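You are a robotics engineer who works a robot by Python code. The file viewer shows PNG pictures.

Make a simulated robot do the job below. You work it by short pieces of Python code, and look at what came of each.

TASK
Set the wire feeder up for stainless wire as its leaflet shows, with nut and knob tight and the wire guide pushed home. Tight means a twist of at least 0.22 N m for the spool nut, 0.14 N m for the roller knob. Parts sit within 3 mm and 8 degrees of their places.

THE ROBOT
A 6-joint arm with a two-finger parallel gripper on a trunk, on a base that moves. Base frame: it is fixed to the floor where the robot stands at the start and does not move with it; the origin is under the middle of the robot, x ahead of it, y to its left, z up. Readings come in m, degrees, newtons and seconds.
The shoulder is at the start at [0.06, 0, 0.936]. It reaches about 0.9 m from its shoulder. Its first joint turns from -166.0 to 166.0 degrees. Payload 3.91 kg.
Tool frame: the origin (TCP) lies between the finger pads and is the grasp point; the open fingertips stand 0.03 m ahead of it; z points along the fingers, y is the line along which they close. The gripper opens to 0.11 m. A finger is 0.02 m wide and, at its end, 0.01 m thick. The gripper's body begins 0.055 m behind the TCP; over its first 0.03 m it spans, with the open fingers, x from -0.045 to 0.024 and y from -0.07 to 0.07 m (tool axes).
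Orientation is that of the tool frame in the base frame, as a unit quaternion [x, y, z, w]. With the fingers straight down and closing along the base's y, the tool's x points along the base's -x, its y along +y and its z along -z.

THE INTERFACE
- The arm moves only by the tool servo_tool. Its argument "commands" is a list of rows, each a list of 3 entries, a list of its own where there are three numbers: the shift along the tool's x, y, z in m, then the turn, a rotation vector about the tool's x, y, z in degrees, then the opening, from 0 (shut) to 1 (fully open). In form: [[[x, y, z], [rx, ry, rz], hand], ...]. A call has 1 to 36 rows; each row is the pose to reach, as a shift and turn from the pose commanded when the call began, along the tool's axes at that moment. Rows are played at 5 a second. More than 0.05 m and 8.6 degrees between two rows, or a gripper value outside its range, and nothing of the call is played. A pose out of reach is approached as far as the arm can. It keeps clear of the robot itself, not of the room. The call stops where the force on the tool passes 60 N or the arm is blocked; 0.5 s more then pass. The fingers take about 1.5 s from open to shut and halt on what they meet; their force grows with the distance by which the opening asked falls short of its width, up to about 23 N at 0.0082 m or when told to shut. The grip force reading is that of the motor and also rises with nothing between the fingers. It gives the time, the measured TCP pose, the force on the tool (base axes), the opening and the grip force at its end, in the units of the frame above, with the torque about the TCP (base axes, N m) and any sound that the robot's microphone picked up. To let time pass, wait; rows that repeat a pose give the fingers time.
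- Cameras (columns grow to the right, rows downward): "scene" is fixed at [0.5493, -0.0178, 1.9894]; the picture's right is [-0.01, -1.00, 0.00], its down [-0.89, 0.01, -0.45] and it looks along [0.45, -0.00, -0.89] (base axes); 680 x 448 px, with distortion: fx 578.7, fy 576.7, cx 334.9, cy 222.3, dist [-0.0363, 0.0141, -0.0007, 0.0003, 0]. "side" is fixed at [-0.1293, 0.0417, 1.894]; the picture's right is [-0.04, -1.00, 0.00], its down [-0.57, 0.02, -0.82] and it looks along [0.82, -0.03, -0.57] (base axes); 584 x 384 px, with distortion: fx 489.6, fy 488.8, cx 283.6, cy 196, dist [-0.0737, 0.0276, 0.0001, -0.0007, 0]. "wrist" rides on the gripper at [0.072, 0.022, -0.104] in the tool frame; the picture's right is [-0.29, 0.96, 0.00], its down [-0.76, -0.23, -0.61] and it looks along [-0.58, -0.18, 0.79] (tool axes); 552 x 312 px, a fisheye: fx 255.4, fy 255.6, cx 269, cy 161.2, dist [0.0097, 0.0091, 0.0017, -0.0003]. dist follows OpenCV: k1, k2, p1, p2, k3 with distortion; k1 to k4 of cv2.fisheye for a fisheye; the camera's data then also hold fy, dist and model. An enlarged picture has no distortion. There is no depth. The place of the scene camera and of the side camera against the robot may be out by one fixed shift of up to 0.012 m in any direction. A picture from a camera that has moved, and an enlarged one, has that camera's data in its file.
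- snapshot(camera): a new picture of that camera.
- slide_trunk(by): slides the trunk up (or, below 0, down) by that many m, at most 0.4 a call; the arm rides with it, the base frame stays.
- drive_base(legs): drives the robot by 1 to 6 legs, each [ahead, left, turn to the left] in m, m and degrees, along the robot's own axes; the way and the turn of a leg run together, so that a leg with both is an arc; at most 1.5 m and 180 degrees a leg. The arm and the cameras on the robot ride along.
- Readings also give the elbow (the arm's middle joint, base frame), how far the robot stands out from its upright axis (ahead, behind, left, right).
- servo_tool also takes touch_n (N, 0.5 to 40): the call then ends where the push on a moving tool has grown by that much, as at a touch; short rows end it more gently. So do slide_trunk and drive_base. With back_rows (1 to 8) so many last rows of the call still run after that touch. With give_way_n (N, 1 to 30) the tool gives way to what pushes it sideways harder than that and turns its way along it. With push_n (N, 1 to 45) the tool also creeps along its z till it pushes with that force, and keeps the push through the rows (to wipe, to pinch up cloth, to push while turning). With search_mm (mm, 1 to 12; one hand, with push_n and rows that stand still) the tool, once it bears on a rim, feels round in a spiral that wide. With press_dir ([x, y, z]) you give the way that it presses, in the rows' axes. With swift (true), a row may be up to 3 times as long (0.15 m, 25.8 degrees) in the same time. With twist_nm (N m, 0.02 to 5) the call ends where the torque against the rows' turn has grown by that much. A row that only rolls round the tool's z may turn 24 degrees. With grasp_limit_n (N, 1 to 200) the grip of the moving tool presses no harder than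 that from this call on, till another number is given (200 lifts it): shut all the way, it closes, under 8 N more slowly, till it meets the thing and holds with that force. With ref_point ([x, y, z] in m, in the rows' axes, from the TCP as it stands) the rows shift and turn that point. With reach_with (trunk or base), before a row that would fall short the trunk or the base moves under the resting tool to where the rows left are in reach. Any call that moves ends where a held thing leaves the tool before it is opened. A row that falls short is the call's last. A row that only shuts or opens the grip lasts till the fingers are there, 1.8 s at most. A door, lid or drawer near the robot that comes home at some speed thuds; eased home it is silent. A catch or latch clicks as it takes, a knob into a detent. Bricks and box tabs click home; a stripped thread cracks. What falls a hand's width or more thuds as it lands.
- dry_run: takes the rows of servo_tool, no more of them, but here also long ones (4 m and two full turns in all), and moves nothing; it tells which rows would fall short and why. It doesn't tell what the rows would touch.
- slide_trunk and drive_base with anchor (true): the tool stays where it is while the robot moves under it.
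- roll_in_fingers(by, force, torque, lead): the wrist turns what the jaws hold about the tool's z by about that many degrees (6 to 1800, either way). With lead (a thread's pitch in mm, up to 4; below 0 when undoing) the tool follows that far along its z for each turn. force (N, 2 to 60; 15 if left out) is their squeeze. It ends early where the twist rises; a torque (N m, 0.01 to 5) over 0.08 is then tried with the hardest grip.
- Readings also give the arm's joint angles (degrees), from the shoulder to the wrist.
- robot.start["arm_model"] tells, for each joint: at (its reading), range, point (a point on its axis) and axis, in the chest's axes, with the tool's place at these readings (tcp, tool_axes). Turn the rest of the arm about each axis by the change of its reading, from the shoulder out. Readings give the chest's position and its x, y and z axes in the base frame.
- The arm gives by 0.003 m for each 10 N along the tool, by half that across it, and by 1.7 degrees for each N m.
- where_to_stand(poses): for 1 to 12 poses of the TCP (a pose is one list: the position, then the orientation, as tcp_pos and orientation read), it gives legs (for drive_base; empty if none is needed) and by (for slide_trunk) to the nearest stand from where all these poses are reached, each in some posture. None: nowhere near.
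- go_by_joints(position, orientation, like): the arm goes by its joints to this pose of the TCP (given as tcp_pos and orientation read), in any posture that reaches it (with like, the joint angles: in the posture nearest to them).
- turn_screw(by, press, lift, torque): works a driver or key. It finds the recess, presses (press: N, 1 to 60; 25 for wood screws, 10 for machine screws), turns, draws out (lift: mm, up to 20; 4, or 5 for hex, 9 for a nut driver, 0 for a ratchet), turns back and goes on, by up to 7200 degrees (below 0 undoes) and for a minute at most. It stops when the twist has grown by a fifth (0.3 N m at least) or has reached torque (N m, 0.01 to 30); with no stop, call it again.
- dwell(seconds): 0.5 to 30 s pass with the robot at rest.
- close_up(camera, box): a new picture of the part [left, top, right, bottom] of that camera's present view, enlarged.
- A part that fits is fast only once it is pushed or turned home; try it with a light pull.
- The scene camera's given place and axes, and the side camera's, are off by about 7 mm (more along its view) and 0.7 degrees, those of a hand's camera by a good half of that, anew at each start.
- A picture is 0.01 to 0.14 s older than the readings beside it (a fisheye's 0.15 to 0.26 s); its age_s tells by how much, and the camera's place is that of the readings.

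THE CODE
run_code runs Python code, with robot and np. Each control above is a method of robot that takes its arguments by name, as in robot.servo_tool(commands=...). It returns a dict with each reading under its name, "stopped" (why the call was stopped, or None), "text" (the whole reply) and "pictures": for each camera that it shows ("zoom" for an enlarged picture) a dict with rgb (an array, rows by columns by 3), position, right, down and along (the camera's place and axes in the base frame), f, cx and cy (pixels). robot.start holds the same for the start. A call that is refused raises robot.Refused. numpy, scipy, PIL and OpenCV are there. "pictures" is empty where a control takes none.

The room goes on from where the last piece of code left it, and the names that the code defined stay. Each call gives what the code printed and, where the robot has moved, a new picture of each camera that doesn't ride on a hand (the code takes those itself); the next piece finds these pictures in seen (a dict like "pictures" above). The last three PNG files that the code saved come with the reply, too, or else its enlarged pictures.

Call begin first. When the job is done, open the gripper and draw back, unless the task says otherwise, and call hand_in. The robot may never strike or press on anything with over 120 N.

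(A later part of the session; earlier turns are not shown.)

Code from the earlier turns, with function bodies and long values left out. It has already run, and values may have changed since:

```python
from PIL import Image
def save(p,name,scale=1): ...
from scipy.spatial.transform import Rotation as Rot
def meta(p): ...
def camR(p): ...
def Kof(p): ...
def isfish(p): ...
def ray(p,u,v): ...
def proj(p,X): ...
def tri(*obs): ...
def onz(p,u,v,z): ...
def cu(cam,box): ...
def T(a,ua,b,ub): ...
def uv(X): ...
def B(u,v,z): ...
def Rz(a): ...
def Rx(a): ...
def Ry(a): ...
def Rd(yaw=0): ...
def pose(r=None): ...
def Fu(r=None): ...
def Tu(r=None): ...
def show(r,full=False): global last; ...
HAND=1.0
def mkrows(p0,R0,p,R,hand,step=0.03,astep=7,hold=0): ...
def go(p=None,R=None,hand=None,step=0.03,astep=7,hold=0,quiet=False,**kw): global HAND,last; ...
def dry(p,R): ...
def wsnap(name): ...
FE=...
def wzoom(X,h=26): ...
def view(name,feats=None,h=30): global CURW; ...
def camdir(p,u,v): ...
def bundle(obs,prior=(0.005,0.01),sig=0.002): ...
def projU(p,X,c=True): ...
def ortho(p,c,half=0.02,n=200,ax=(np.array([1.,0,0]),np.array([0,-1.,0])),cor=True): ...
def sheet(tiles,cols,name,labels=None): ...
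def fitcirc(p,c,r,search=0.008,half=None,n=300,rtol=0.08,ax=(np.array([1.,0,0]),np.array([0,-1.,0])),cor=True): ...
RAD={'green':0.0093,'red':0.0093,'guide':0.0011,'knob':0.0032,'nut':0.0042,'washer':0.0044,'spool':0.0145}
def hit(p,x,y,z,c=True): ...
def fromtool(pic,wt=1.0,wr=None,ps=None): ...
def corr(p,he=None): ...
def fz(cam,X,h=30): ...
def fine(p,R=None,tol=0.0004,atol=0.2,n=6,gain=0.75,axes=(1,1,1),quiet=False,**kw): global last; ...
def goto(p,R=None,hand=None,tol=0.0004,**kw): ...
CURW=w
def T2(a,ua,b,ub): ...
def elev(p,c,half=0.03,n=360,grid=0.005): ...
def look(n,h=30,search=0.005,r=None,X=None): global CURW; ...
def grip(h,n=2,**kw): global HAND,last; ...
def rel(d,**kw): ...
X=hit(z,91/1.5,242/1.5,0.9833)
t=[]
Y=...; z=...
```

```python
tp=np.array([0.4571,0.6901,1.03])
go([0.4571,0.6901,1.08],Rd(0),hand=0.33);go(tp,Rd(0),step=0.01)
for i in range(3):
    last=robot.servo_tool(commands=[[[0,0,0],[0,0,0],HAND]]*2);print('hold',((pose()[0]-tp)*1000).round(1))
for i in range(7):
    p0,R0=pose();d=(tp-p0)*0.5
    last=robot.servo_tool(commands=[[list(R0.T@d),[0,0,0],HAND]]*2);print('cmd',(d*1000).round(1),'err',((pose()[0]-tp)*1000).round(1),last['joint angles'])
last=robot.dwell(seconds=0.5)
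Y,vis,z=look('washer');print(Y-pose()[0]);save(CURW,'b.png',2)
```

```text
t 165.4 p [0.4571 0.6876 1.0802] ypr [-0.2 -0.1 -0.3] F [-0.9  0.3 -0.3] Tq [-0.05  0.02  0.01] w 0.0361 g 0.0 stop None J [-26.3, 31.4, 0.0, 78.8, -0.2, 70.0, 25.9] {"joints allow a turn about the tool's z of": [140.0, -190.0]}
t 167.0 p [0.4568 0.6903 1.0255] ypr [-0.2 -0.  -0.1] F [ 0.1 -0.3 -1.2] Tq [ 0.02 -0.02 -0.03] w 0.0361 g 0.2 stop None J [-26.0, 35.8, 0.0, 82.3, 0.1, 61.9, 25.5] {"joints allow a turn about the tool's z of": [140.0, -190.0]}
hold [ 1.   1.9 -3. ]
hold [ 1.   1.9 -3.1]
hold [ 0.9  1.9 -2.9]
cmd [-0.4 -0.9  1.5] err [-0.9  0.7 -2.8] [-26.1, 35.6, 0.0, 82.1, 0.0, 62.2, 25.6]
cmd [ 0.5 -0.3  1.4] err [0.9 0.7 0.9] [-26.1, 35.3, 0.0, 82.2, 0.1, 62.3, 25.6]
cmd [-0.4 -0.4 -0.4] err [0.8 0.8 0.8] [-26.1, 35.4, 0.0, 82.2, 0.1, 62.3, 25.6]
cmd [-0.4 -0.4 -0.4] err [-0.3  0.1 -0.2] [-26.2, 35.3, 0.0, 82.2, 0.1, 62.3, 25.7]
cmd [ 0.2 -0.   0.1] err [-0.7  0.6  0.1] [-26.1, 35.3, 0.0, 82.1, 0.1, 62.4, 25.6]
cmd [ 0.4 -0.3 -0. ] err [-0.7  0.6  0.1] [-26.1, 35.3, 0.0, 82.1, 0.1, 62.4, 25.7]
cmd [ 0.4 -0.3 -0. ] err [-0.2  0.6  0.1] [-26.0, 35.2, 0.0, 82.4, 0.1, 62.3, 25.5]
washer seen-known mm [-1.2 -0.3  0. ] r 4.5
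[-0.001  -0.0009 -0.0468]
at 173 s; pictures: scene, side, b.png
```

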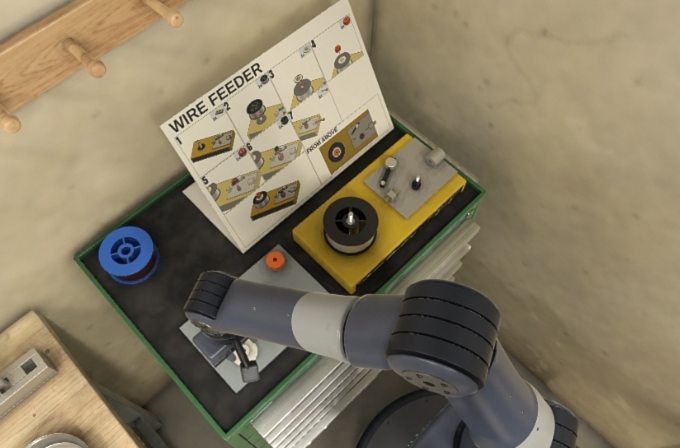

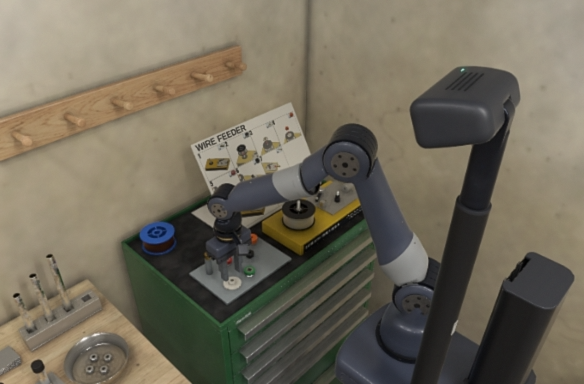

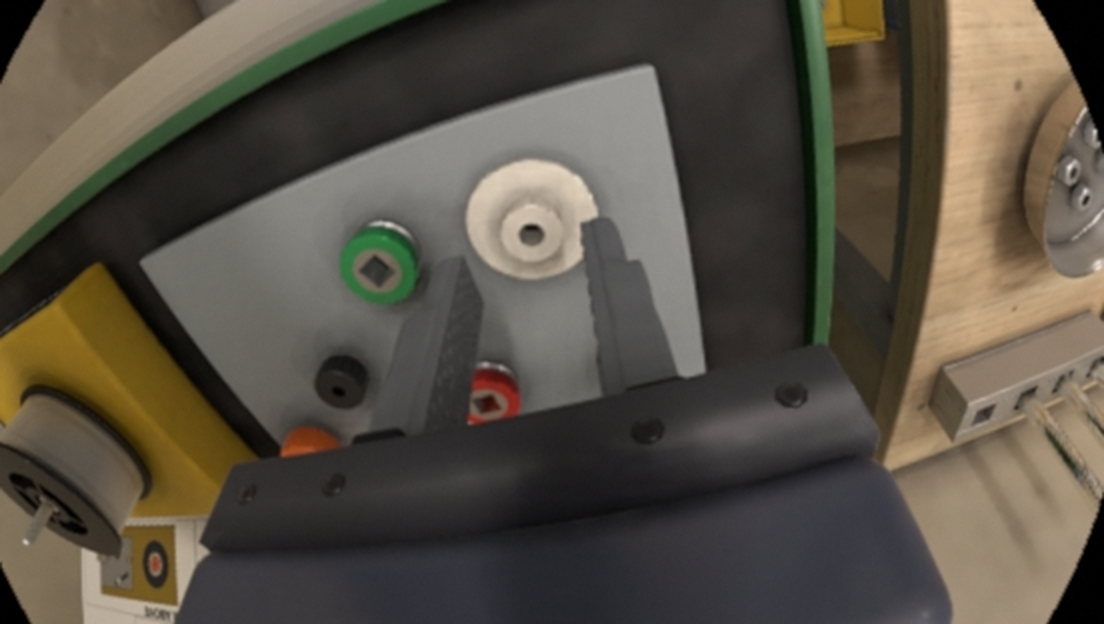

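```python
def mkrows(p0,R0,p,R,hand,step=0.03,astep=7,hold=0):
    dp=R0.T@(np.array(p)-p0); rv=Rot.from_matrix(R0.T@R).as_rotvec(degrees=True)
    n=int(max(1,np.ceil(np.linalg.norm(dp)/step),np.ceil(np.linalg.norm(rv)/astep)))
    s=np.arange(1,n+1)/n
    if step>=0.004 and step<0.09 and n>1:
        w=np.r_[0.35,0.7,np.ones(max(n-2,0)),0.7,0.4,0.15,0.05]; s=np.cumsum(w)/w.sum()
    rows=[[list(map(float,dp*a)),list(map(float,rv*a)),float(hand)] for a in s]
    return rows+[rows[-1]]*hold
fine.__defaults__=(None,0.0005,0.3,6,0.5,(1,1,1),False)
r=go([0.456,0.6898,1.006],Rd(0),step=0.004,touch_n=4)
if not r['stopped']:
    fine([0.456,0.6898,1.0052],Rd(0))
    last=robot.dwell(seconds=0.5)
    Y,vis,z=look('washer');print(Y-pose()[0]);save(z,'a.png',1.5)
```

```text
t 175.1 p [0.4583 0.689  1.0057] ypr [0.3 0.  0.1] F [-0.4  0.1 -0.3] Tq [ 0.03 -0.03  0.  ] w 0.0361 g 0.1 stop None J [-26.2, 37.3, 0.0, 83.8, 0.0, 58.9, 25.2] {"joints allow a turn about the tool's z of": [140.0, -190.0]}
t 178.3 p [0.4561 0.69   1.004 ] ypr [0.3 0.  0.1] F [ 0.1 -0.6 -0.4] Tq [ 0.01 -0.01 -0.03] w 0.0361 g 0.1 stop None J [-26.2, 37.6, 0.0, 83.6, 0.0, 58.8, 25.2] {"joints allow a turn about the tool's z of": [140.0, -190.0]}
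washer seen-known mm [-0.7 -1.3  0. ] r 4.5
[ 0.0004 -0.0012 -0.0206]
at 179 s; pictures: scene, side, a.png
```

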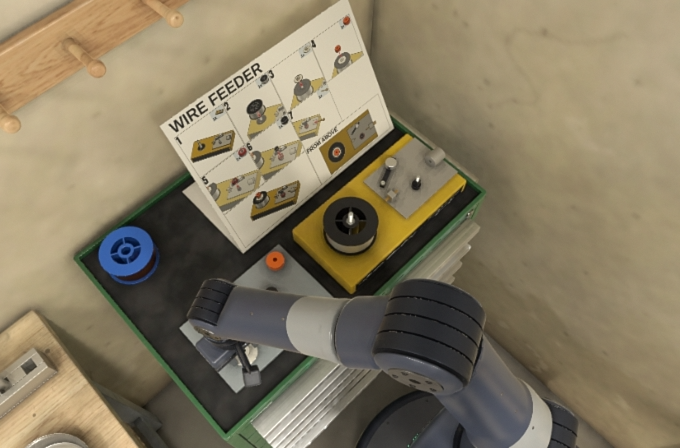

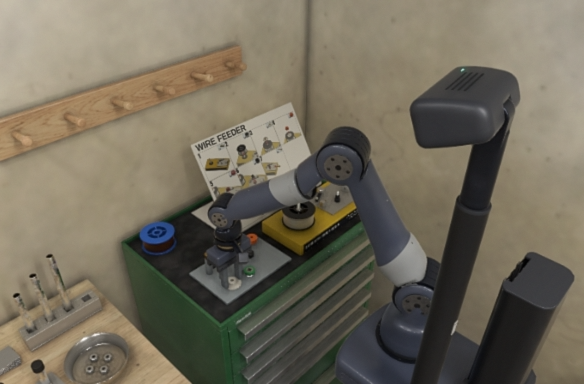

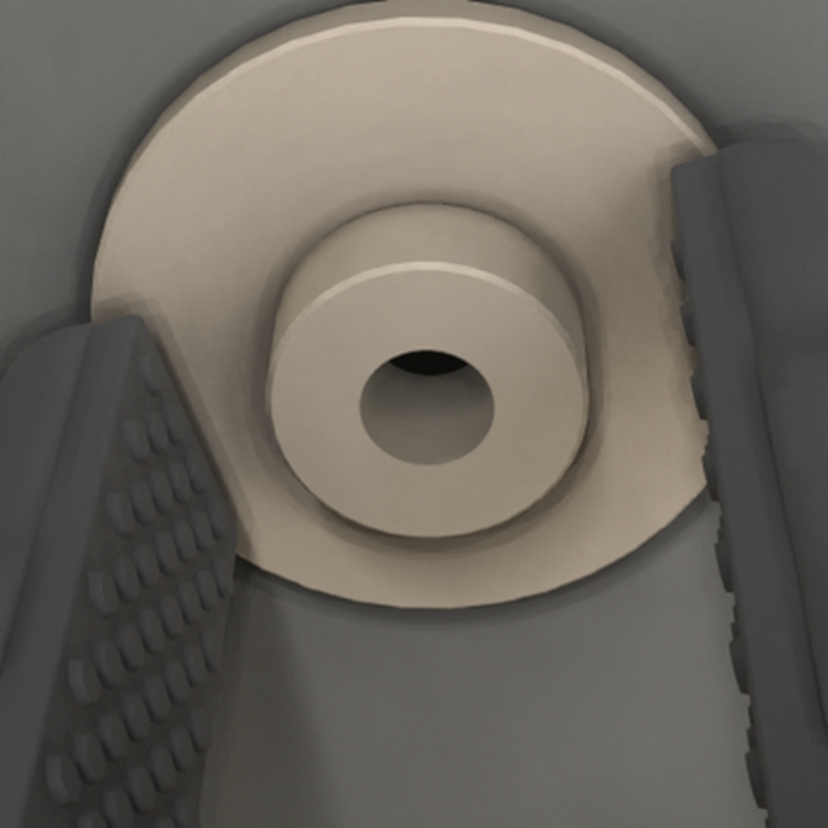

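```python
fine([0.4562,0.6891,1.0048],Rd(0),n=3)
grip(0,3)
pg,Rg=pose()
def inhand(n,dz,h=30,r=None,search=0.005):
    # feature centre in tool frame, given its distance dz along the tool z
    global CURW
    p,R=pose();CURW=wsnap('tmp');X=p+R@np.array([0,0,dz]);z=wzoom(X,h)
    Y,r_,vis=fitcirc(z,X,r or RAD[n],search=search,ax=(-R[:,1],R[:,0]))
    o=R.T@(Y-p);print(n,'in tool mm',(o*1000).round(2),'r %.2f'%(r_*1000));return o,vis,z
DZ=pg[2]-0.9833
o,vis,z=inhand('washer',DZ)
rel([0,0,0.03],step=0.008)
go([0.47,0.69,1.14],Rd(0));go([0.7435,0.715,1.14],Rd(0))
last=robot.dwell(seconds=0.5)
OW,vis,z=inhand('washer',DZ);save(z,'a.png',1.5);save(CURW,'b.png',2)
```

```text
t 180.7 p [0.4574 0.6897 1.0047] ypr [0.3 0.  0.1] F [-0.1 -0.5  0.5] Tq [-0.03 -0.01 -0.01] w 0.0361 g 0.1 stop None J [-26.3, 37.5, 0.0, 83.9, 0.0, 58.6, 25.3] {"joints allow a turn about the tool's z of": [140.0, -190.0]}
t 181.9 p [0.4574 0.6897 1.005 ] ypr [0.3 0.1 0.2] F [-0.4 -0.2  0.5] Tq [ 0.02 -0.02 -0.03] w 0.0208 g 23.2 stop None J [-26.2, 37.4, 0.0, 84.0, 0.1, 58.4, 25.3] {'mean force': [0.05, -0.29, 0.25], "joints allow a turn about the tool's z of": [140.0, -190.0]}
washer in tool mm [-1.02  0.35 21.7 ] r 4.53
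t 183.6 p [0.4565 0.688  1.0343] ypr [0.3 0.1 0.2] F [-0.4  0.8 -1.5] Tq [ 0.04  0.04 -0.04] w 0.0208 g 22.7 stop None J [-26.3, 34.8, 0.0, 82.4, 0.1, 62.7, 25.3] {"joints allow a turn about the tool's z of": [140.0, -190.0]}
t 185.7 p [0.4695 0.6901 1.1398] ypr [-0.2  0.   0.1] F [0.6 0.  0.2] Tq [-0.01 -0.02 -0.02] w 0.0208 g 22.9 stop None J [-24.8, 27.3, 0.0, 73.9, 0.0, 78.6, 24.3] {"joints allow a turn about the tool's z of": [140.0, -190.0]}
t 189.4 p [0.7445 0.7154 1.1406] ypr [ 0.3 -0.  -0.4] F [-0.5 -0.1 -0.1] Tq [ 0.01  0.01 -0.01] w 0.0208 g 23.2 stop None J [9.7, 26.2, 0.0, 75.4, -0.4, 78.2, -10.6] {"joints allow a turn about the tool's z of": [180.0, -160.0]}
washer in tool mm [-1.02  0.38 21.7 ] r 4.52
at 190 s; pictures: scene, side, a.png, b.png
```

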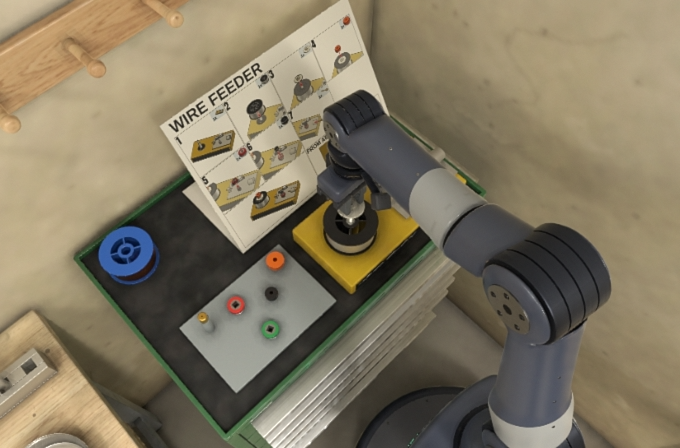

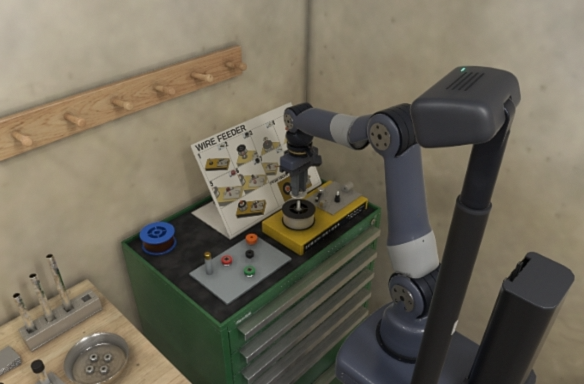

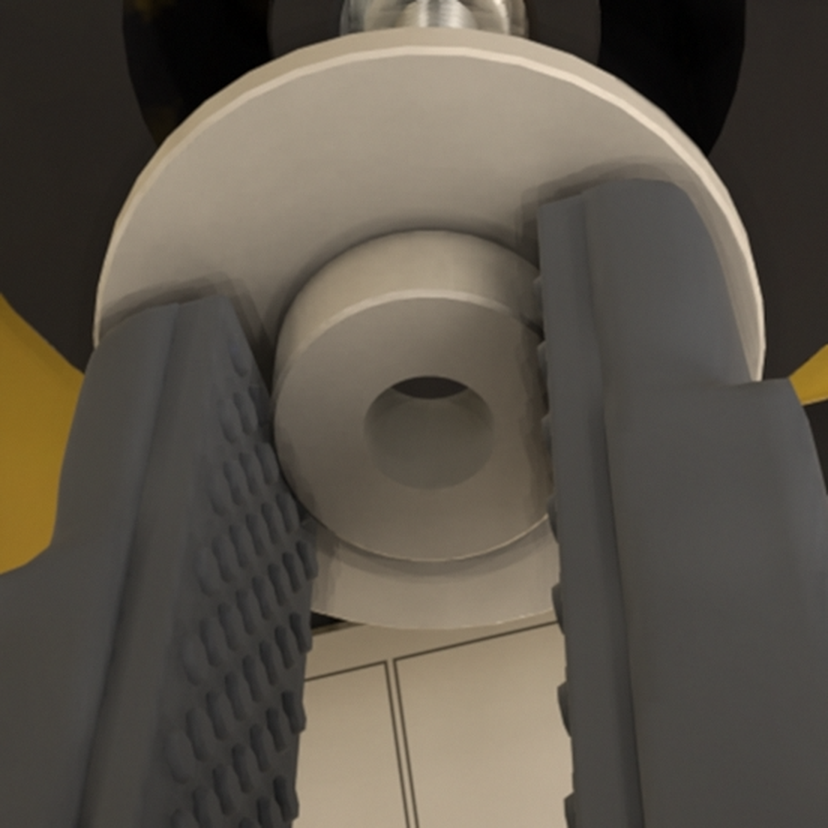

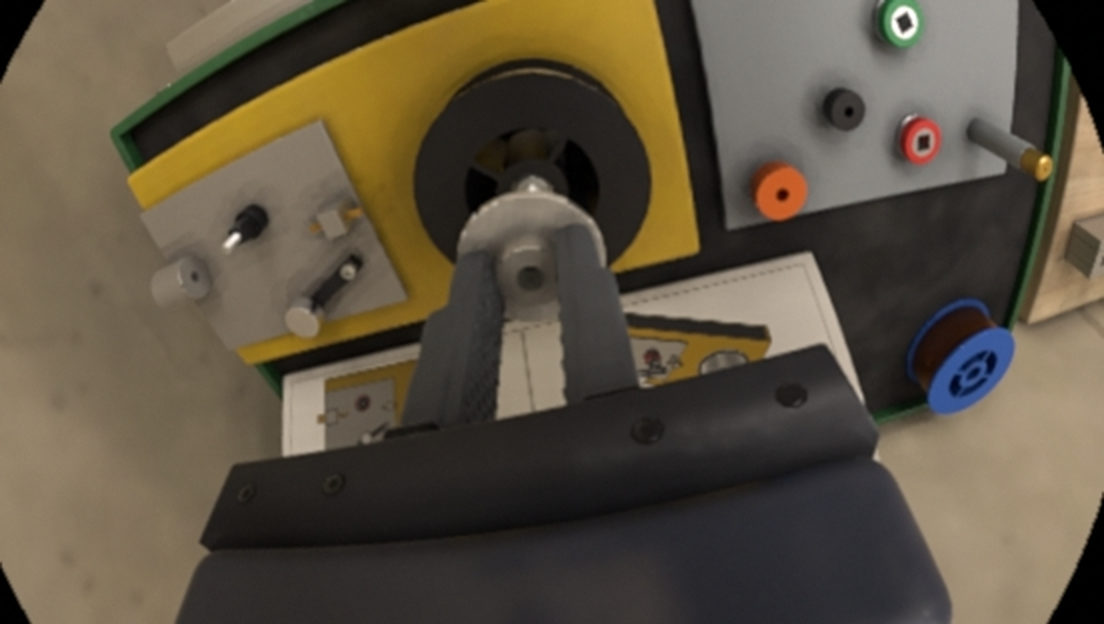

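```python
def spoolrim():
    global CURW
    CURW=wsnap('tmp');X=np.array([0.7435,0.715,1.0555]);z=wzoom(X,75)
    Y,r_,vis=fitcirc(z,X,0.028,search=0.003,n=500,rtol=0.02)
    Y2,r2,vis2=fitcirc(z,X,0.050,search=0.003,n=500,rtol=0.02)
    print('spool inner',((Y-X)*1000).round(1),r_,'outer',((Y2-X)*1000).round(1),r2);return Y,Y2,np.hstack([vis,vis2])
SP=np.array([0.7434,0.7153,0])
tp=SP-Rd(0)@OW;tp[2]=1.123
goto(tp,Rd(0),step=0.005)
last=robot.dwell(seconds=0.5)
Y,Y2,vis=spoolrim();Image.fromarray(vis).save('a.png')
p,R=pose();print('washer axis - spool',((p+R@OW-Y2)*1000).round(1))
```

```text
t 194.7 p [0.7435 0.7145 1.1228] ypr [ 0.   0.2 -0.1] F [0.5 0.2 0.7] Tq [ 0.01  0.01 -0.01] w 0.0208 g 22.8 stop None J [9.9, 27.0, 0.0, 77.5, 0.1, 75.4, -10.7] {"joints allow a turn about the tool's z of": [180.0, -160.0]}
spool inner [ 0.3 -1.2  0. ] 0.027680258763382513 outer [ 0.2 -1.6  0. ] 0.04951685422908984
washer axis - spool [-0.5  2.1 45.7]
at 195 s; pictures: scene, side, a.png
```

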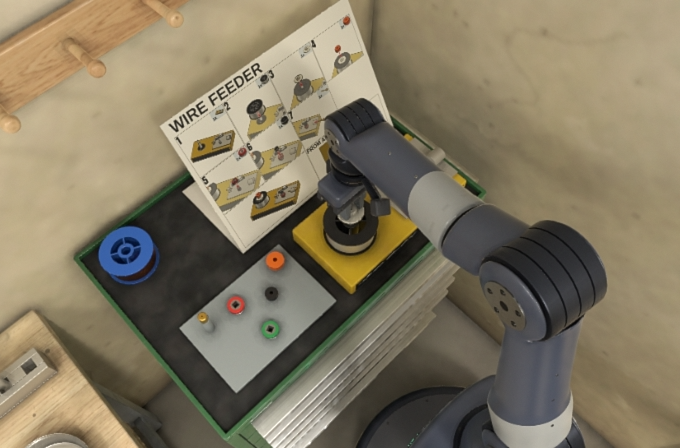

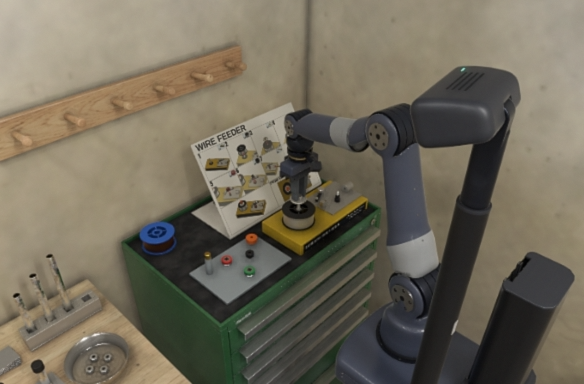

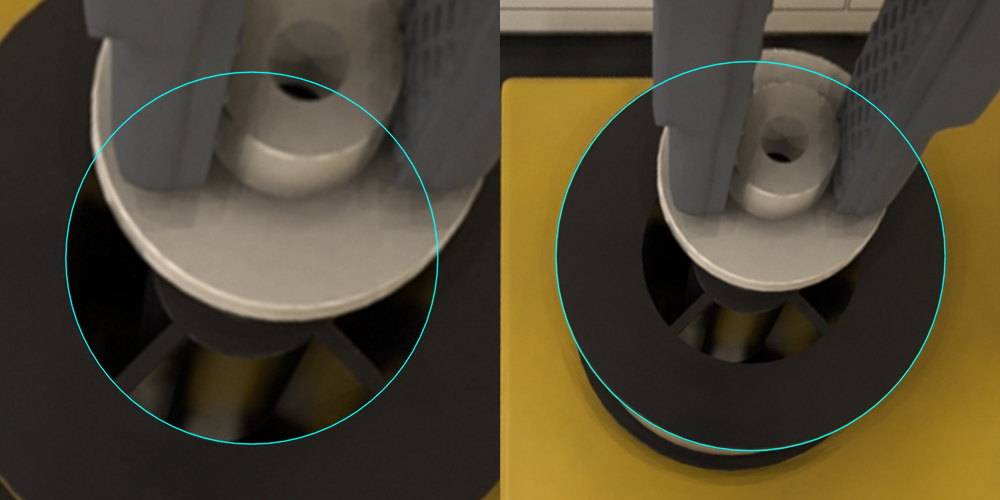

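```python
tp=pose()[0]+[0.0003,-0.0013,0]
fine(tp,Rd(0),n=4,tol=0.0004)
r=go([tp[0],tp[1],1.088],Rd(0),step=0.0012,touch_n=4)
show(robot.dwell(seconds=0.5))
save(fz('side',FE['spindle']-[0,0,0.01],22),'a.png',1.6)
```

```text
t 197.4 p [0.7424 0.713  1.1225] ypr [-0.1  0.2 -0.1] F [-0.4  0.1  0. ] Tq [-0.02 -0.01 -0.01] w 0.0208 g 23.0 stop None J [9.8, 26.7, 0.0, 77.9, 0.0, 75.2, -10.6] {"joints allow a turn about the tool's z of": [180.0, -160.0]}
t 203.9 p [0.7435 0.7145 1.0902] ypr [0.  0.1 0.1] F [-1.1 -0.2  1.5] Tq [0.02 0.08 0.02] w 0.0208 g 23.2 stop stopped in row 29: the force on the tool changed by as much as was asked; the commanded pose now lies on the row's line, as far along as the tool got J [10.0, 28.8, 0.0, 80.8, 0.2, 70.2, -10.9] {"joints allow a turn about the tool's z of": [180.0, -160.0], 'stopped in row 29': "the force on the tool changed by as much as was asked; the commanded pose now lies on the row's line, as far along as the tool got"}
t 204.4 p [0.7435 0.7145 1.0902] ypr [0.  0.1 0.1] F [ 0.  -1.7  1.5] Tq [ 0.05  0.05 -0.04] w 0.0208 g 23.0 stop None J [10.0, 28.8, 0.0, 80.8, 0.2, 70.2, -10.9] {'mean force': [-1.01, 0.71, 1.47]}
at 204 s; pictures: scene, side, a.png
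```

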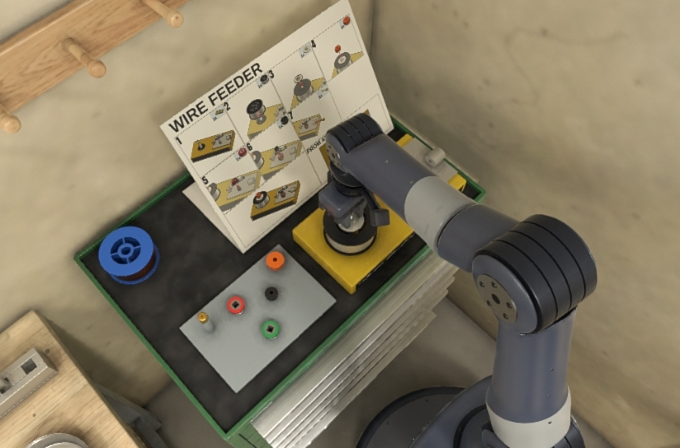

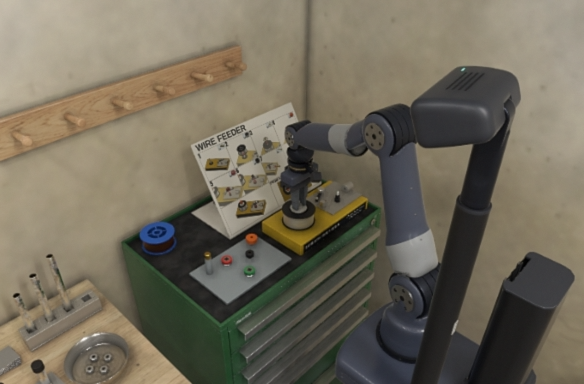

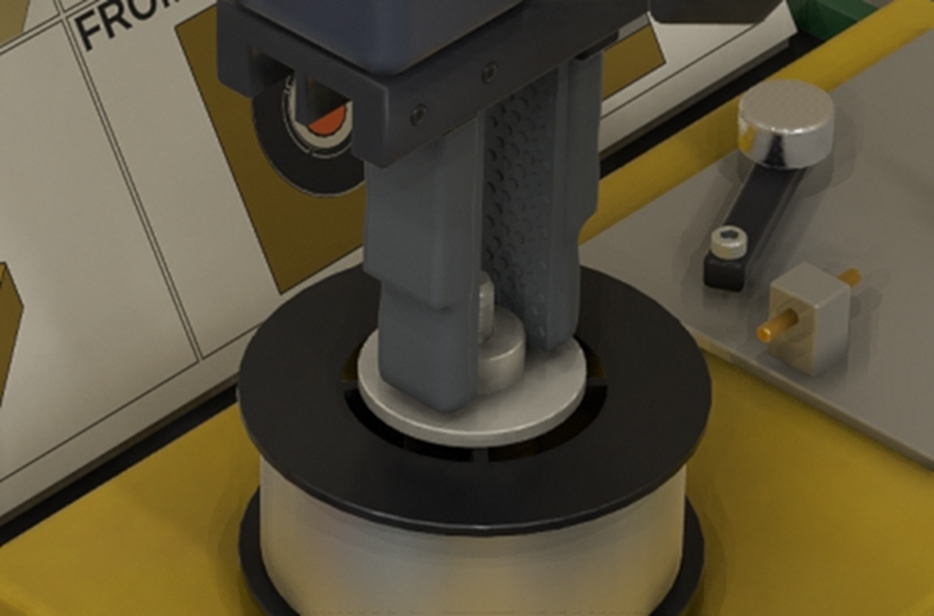

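```python
grip(0.45,2)
go([0.7435,0.7145,1.125],Rd(0),step=0.008);last=robot.dwell(seconds=0.5)
Y,vis,z=look('spindle');save(z,'a.png',1.5)
go([0.72,0.715,1.15],Rd(0))
go([0.6107,0.7777,1.13],Rd(-90))
goto([0.6107,0.7777,1.035],Rd(-90),step=0.012)
last=robot.dwell(seconds=0.5)
Y,vis,z=look('nut');print(Y-pose()[0]);save(CURW,'b.png',2)
save(fz('side',FE['spindle']-[0,0,0.01],22),'c.png',1.6)
```

```text
t 205.4 p [0.7445 0.7145 1.09  ] ypr [ 0.  -0.3 -0.4] F [-0.4  0.3  0.6] Tq [ 0.   -0.03 -0.02] w 0.0495 g 0.0 stop None J [9.8, 29.0, 0.0, 80.6, -0.3, 70.5, -10.5] {'mean force': [-0.42, 0.02, 0.39], "joints allow a turn about the tool's z of": [180.0, -160.0]}
t 207.3 p [0.7428 0.714  1.1246] ypr [0.2 0.1 0.1] F [-0.6  0.3  0.3] Tq [0.03 0.   0.04] w 0.0495 g 0.0 stop None J [9.9, 26.7, 0.0, 77.4, 0.1, 75.8, -10.8] {"joints allow a turn about the tool's z of": [180.0, -160.0]}
spindle seen-known mm [-1.3 -0.7  0. ] r 2.9
t 209.3 p [0.7192 0.7145 1.1518] ypr [0.2 0.1 0.1] F [0.3 0.1 0.9] Tq [-0.03 -0.    0.04] w 0.0495 g 0.0 stop None J [7.0, 25.1, 0.0, 75.1, 0.1, 79.7, -7.8] {"joints allow a turn about the tool's z of": [180.0, -160.0]}
t 213.0 p [0.6108 0.7779 1.129 ] ypr [-89.9  -0.3   0. ] F [-0.9  0.4 -0.3] Tq [-0.02 -0.02 -0.02] w 0.0495 g 0.0 stop None J [-6.1, 35.6, 0.0, 63.4, 0.1, 81.2, 95.2] {"joints allow a turn about the tool's z of": [70.0, -260.0]}
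t 218.7 p [0.6096 0.7775 1.0343] ypr [-90.2   0.3  -0. ] F [ 0.6  0.3 -1. ] Tq [0.01 0.   0.02] w 0.0495 g 0.1 stop None J [-6.2, 40.7, 0.0, 72.1, 0.0, 66.9, 95.8] {"joints allow a turn about the tool's z of": [70.0, -260.0]}
nut seen-known mm [-1.6  0.3  0. ] r 4.3
[-0.0004  0.0005 -0.0447]
at 219 s; pictures: scene, side, a.png, b.png, c.png
```

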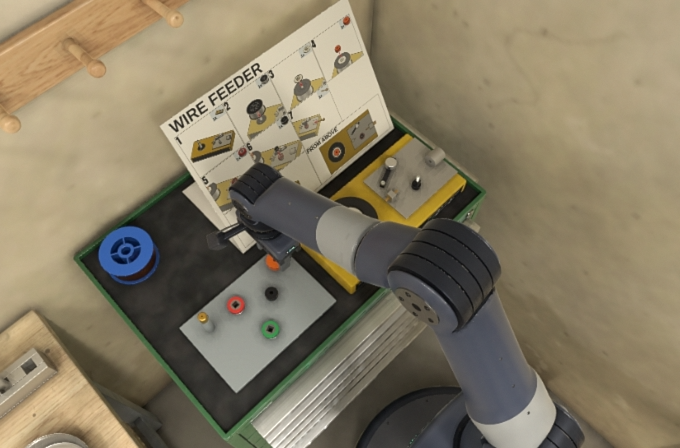

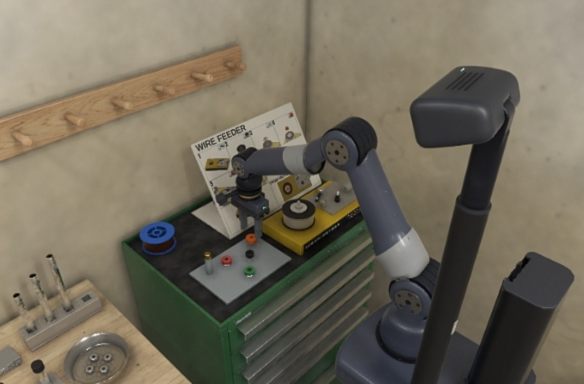

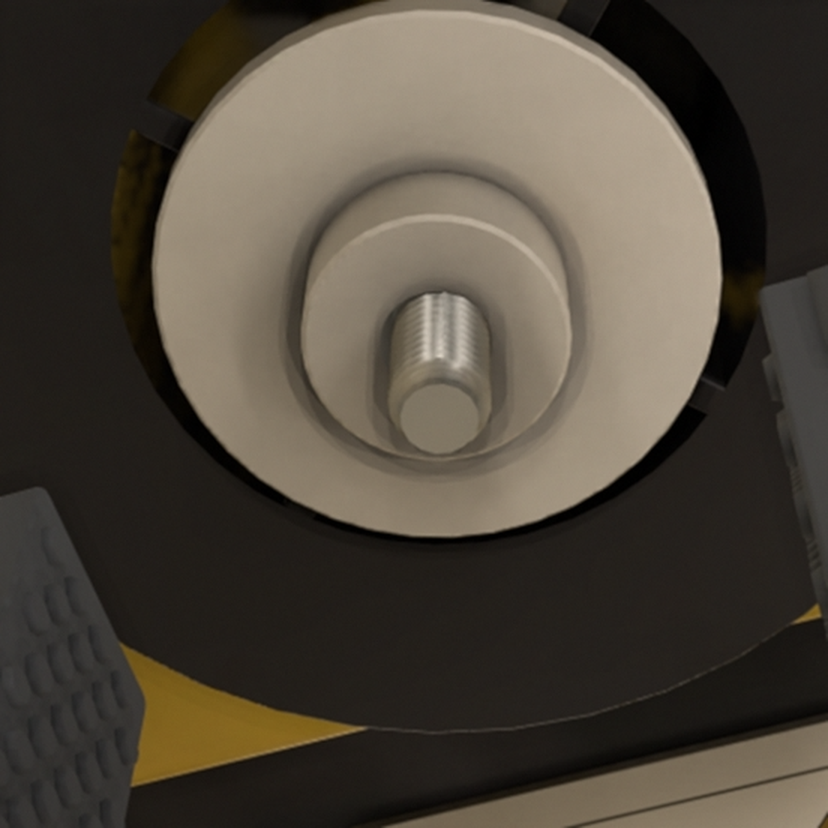

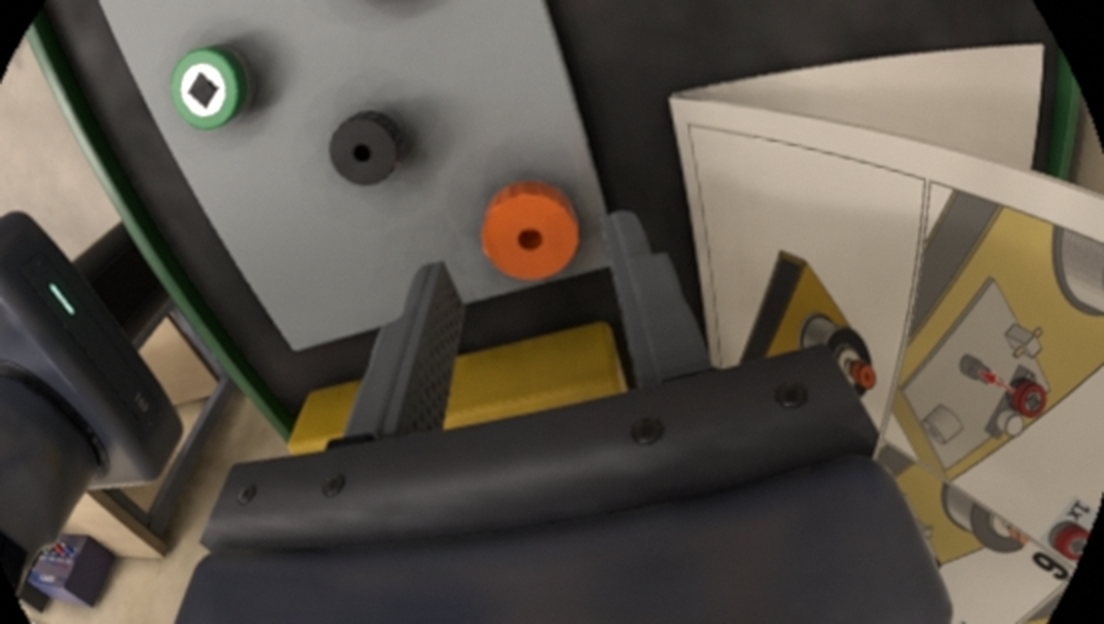

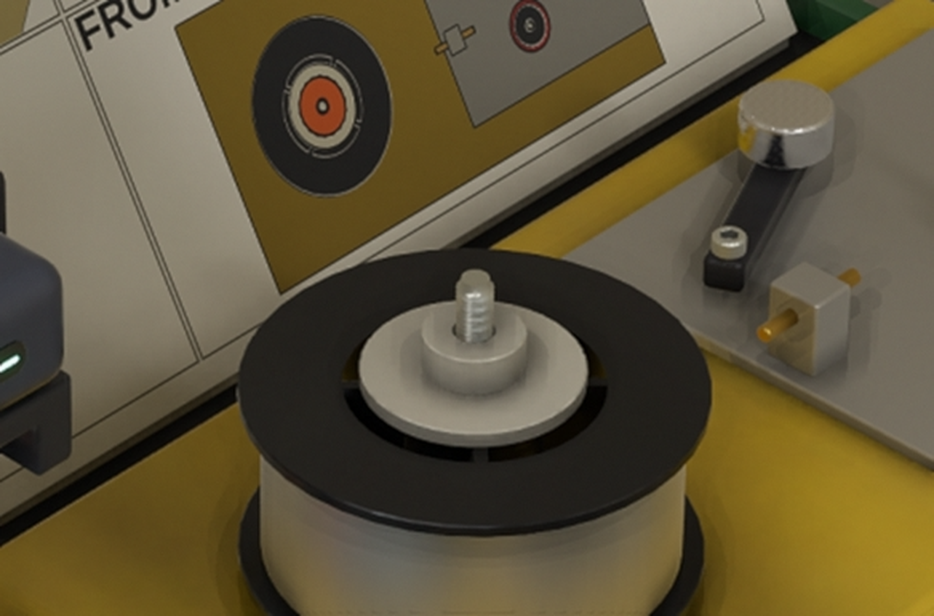

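```python
def centre(n,ztcp,R,tol=0.00035,it=5,ztop=None,r=None):
    global last
    for i in range(it):
        last=robot.dwell(seconds=0.5)
        Y,vis,z=look(n,r=r);p,R0=pose();o=R0.T@(Y-p)
        print('  in tool',(o*1000).round(2),'z',p[2].round(4))
        if abs(o[0])<tol and abs(o[1])<2*tol and abs(p[2]-ztcp)<0.0012: break
        d=Y-(p+R0@np.array([0,0,o[2]]));d[2]=ztcp-p[2]
        last=robot.servo_tool(commands=[[list(R0.T@d*0.6),[0,0,0],HAND]]*2)
    return o,vis,z
r=go([0.6095,0.778,1.005],Rd(-90),step=0.004,touch_n=4)
if not r['stopped']:
    o,vis,z=centre('nut',1.003,Rd(-90));save(z,'a.png',1.5);show(last)
```

```text
t 221.9 p [0.6108 0.7792 1.0064] ypr [-89.8   0.1   0. ] F [ 1.3  0.  -0.2] Tq [-0.    0.01 -0.02] w 0.0495 g 0.0 stop None J [-6.1, 43.1, 0.0, 73.6, 0.0, 63.0, 95.2] {"joints allow a turn about the tool's z of": [70.0, -260.0]}
nut seen-known mm [-0.8  1.1  0. ] r 4.3
  in tool [ 0.72 -0.18 16.6 ] z 1.0063
nut seen-known mm [-1.3  0.7  0. ] r 4.3
  in tool [ 0.2   0.64 13.9 ] z 1.0036
t 223.4 p [0.6097 0.7777 1.0036] ypr [-89.8   0.1   0. ] F [ 0.4 -0.6 -0.8] Tq [ 0.   -0.01 -0.01] w 0.0495 g 0.1 stop None J [-6.2, 43.2, 0.0, 73.8, 0.0, 62.7, 95.3] {'mean force': [-0.06, -0.42, -0.21]}
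at 223 s; pictures: scene, side, a.png
```

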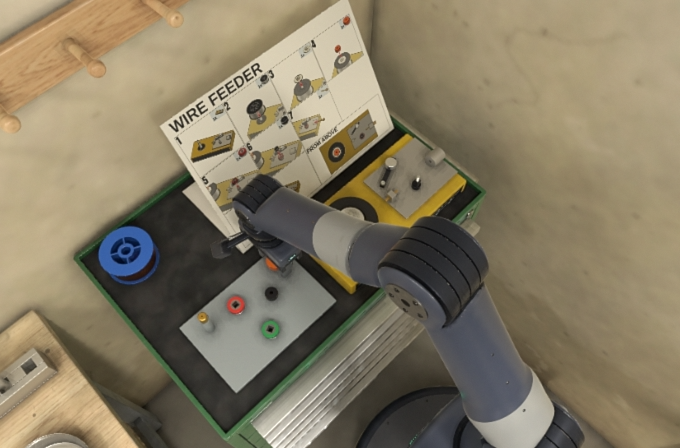

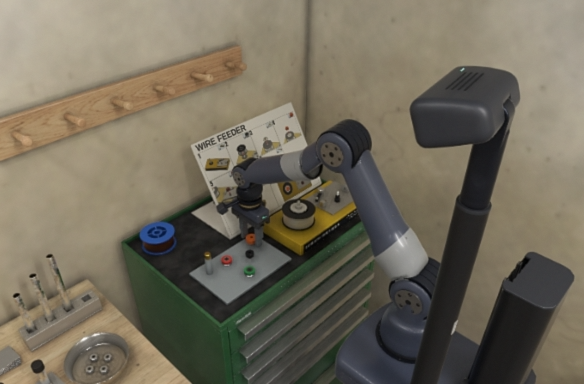

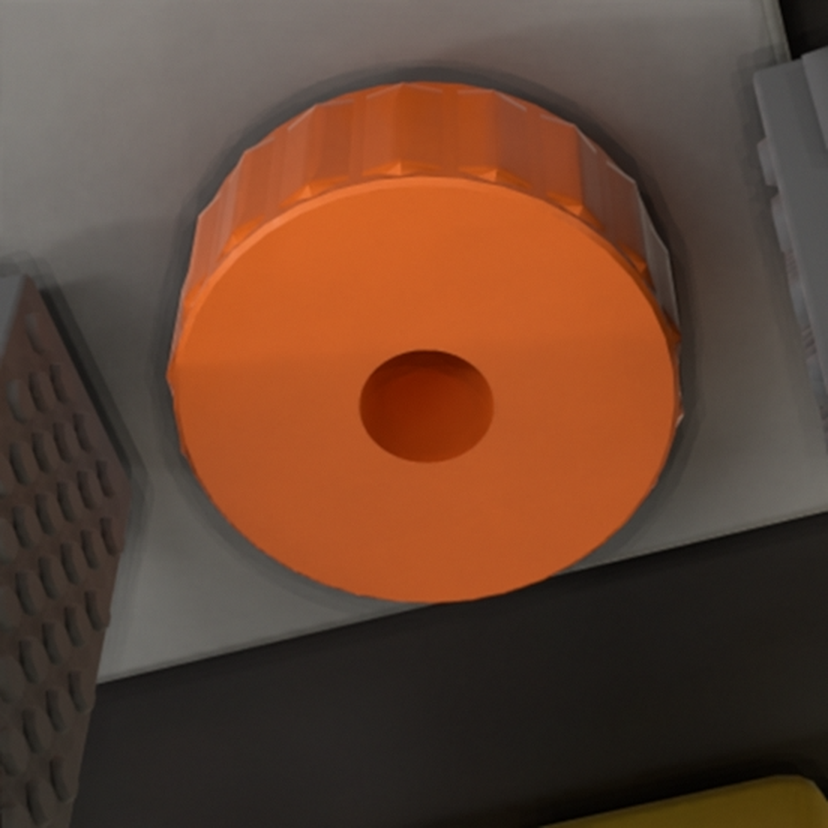

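```python
grip(0,3);DZ=pose()[0][2]-0.9897
o,vis,z=inhand('nut',DZ)
rel([0,0,0.03],step=0.008)
go([0.61,0.76,1.14],Rd(-90));go([0.7435,0.715,1.14],Rd(0))
goto([0.7432,0.7148,1.123],Rd(0),step=0.005)
last=robot.dwell(seconds=0.5)
ON,vis,z=inhand('nut',DZ);save(z,'a.png',1.5)
Y,Y2,vis=spoolrim()
def washerrim():
    X=np.array([0.7435,0.715,1.0585]);z=wzoom(X,45)
    Y,r_,vis=fitcirc(z,X,0.0238,search=0.003,n=500,rtol=0.02);print('washer rim',((Y-X)*1000).round(1),r_);return Y,vis
Y3,vis3=washerrim();Image.fromarray(np.hstack([vis,vis3])).save('b.png')
p,R=pose();print('nut axis - spool',((p+R@ON-Y2)*1000).round(1))
save(fz('side',FE['spindle'],22),'c.png',1.6)
```

```text
t 224.5 p [0.6096 0.7789 1.0036] ypr [-89.8   0.    0. ] F [-0.3 -0.5 -0.2] Tq [ 0.01 -0.02 -0.01] w 0.0329 g 23.5 stop None J [-6.2, 43.4, 0.0, 73.6, 0.0, 62.8, 95.3] {'mean force': [-0.09, -0.31, 0.09], "joints allow a turn about the tool's z of": [70.0, -260.0]}
nut in tool mm [-0.02  0.29 13.9 ] r 4.34
t 226.4 p [0.6101 0.7784 1.0344] ypr [-89.8   0.    0. ] F [-0.6  0.3  0.4] Tq [-0.02  0.01  0.  ] w 0.0329 g 22.7 stop None J [-6.2, 41.0, 0.0, 71.9, 0.0, 67.0, 95.3] {"joints allow a turn about the tool's z of": [70.0, -260.0]}
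t 228.2 p [0.6111 0.7586 1.1399] ypr [-89.8   0.    0. ] F [ 0.1  1.  -0.1] Tq [0.01 0.03 0.01] w 0.0329 g 23.1 stop None J [-6.4, 32.0, 0.0, 67.0, 0.0, 80.8, 95.5] {"joints allow a turn about the tool's z of": [70.0, -260.0]}
t 231.9 p [0.7416 0.7152 1.1394] ypr [-0.5 -0.5 -0. ] F [0.2 0.1 0.1] Tq [-0.01  0.01  0.  ] w 0.0329 g 23.3 stop None J [9.6, 26.5, 0.0, 75.2, -0.1, 78.7, -9.6] {"joints allow a turn about the tool's z of": [180.0, -160.0]}
t 236.7 p [0.7431 0.7146 1.1233] ypr [-0.1  0.2 -0.1] F [-0.2  0.1  0.5] Tq [ 0.01 -0.01  0.  ] w 0.0329 g 22.8 stop None J [9.8, 26.9, 0.0, 77.6, 0.0, 75.3, -10.4] {"joints allow a turn about the tool's z of": [180.0, -160.0]}
nut in tool mm [-0.04  0.28 13.9 ] r 4.36
spool inner [-0.7  3.1  0. ] 0.02667968354416013 outer [-0.  -0.8  0. ] 0.04952111301289219
washer rim [ 0.2 -0.5  0. ] 0.023935054755623117
nut axis - spool [-0.7  0.3 53.8]
at 237 s; pictures: scene, side, a.png, b.png, c.png
```

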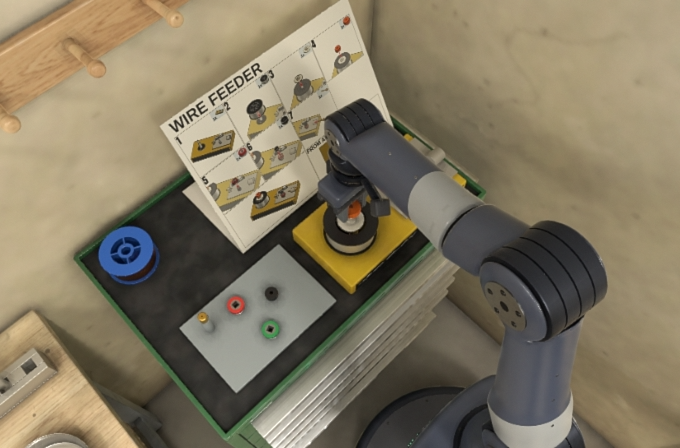

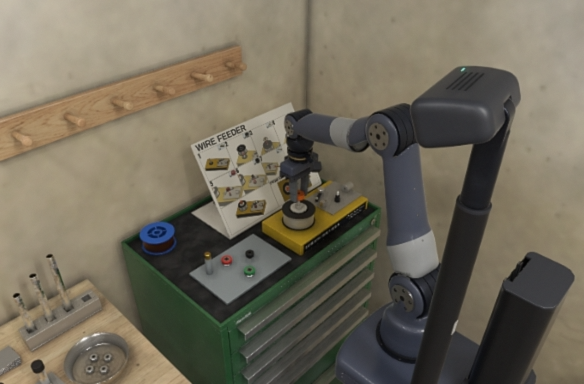

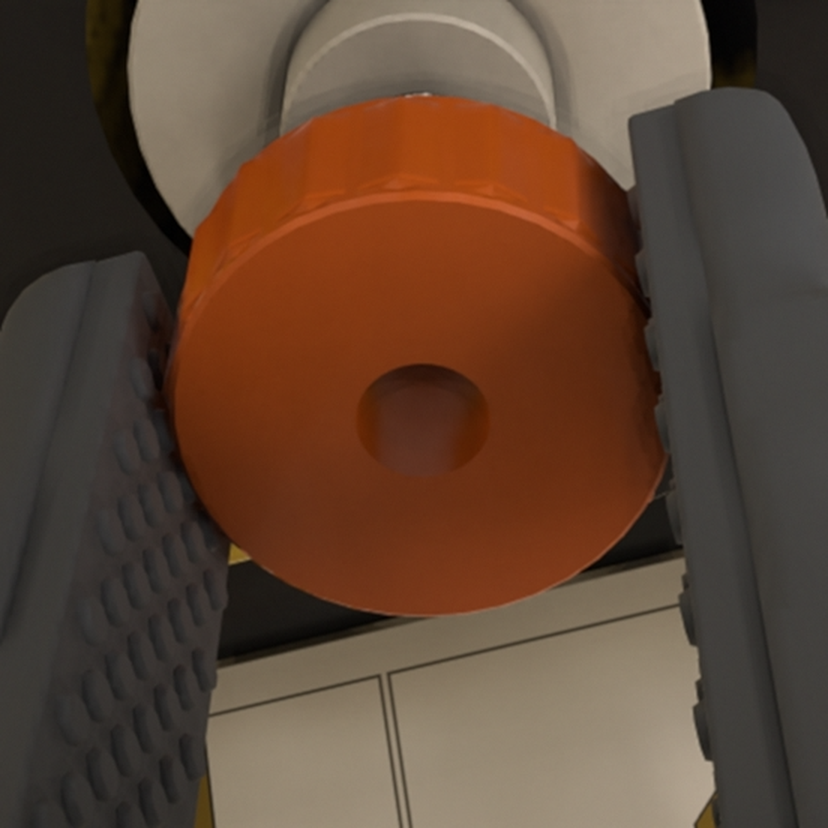

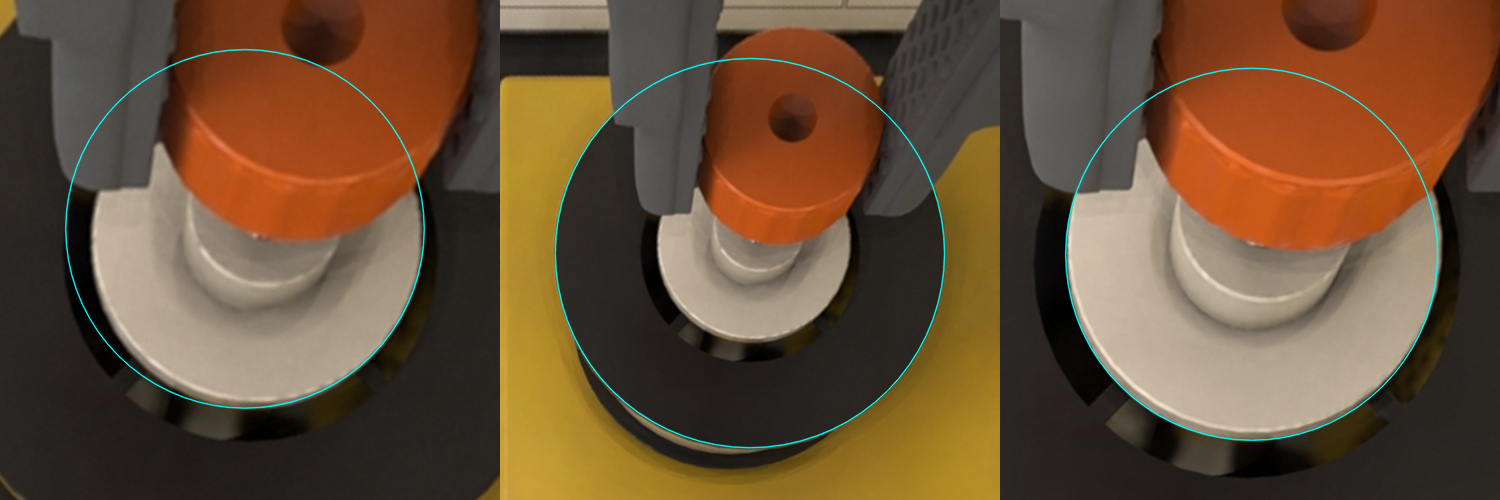

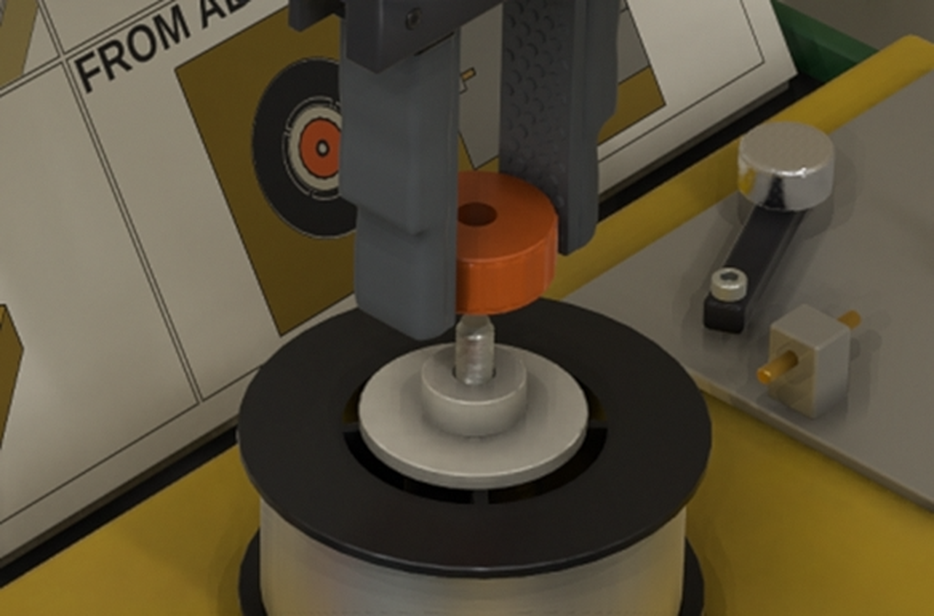

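```python
p=pose()[0]
r=go([p[0]+0.0004,p[1]-0.0002,1.108],Rd(0),step=0.0008,touch_n=3)
show(robot.dwell(seconds=0.5))
Y,Y2,vis=spoolrim();p,R=pose();print('nut axis - spool',((p+R@ON-Y2)*1000).round(1))
save(fz('side',FE['spindle'],22),'c.png',1.6)
```

```text
t 242.1 p [0.7445 0.7149 1.1067] ypr [-0.2 -0.2  0.3] F [-0.7  0.3 -1.7] Tq [-0.02  0.02  0.01] w 0.0329 g 23.2 stop stopped in row 20: the force on the tool changed by as much as was asked; the commanded pose now lies on the row's line, as far along as the tool got J [10.0, 28.0, 0.0, 78.8, 0.3, 73.4, -10.7] {"joints allow a turn about the tool's z of": [180.0, -160.0], 'stopped in row 20': "the force on the tool changed by as much as was asked; the commanded pose now lies on the row's line, as far along as the tool got"}
t 242.6 p [0.7445 0.7149 1.1067] ypr [-0.2 -0.2  0.3] F [-2.1 -0.7 -2.1] Tq [ 0.01  0.04 -0.01] w 0.0329 g 23.6 stop None J [10.0, 28.0, 0.0, 78.8, 0.3, 73.4, -10.7] {'mean force': [-1.49, 0.62, -1.18]}
spool inner [-0.4  2.8  0. ] 0.026824104841366072 outer [ 0.6 -0.7  0. ] 0.049387452708629195
nut axis - spool [-0.   0.6 37.3]
at 243 s; pictures: scene, side, c.png
```

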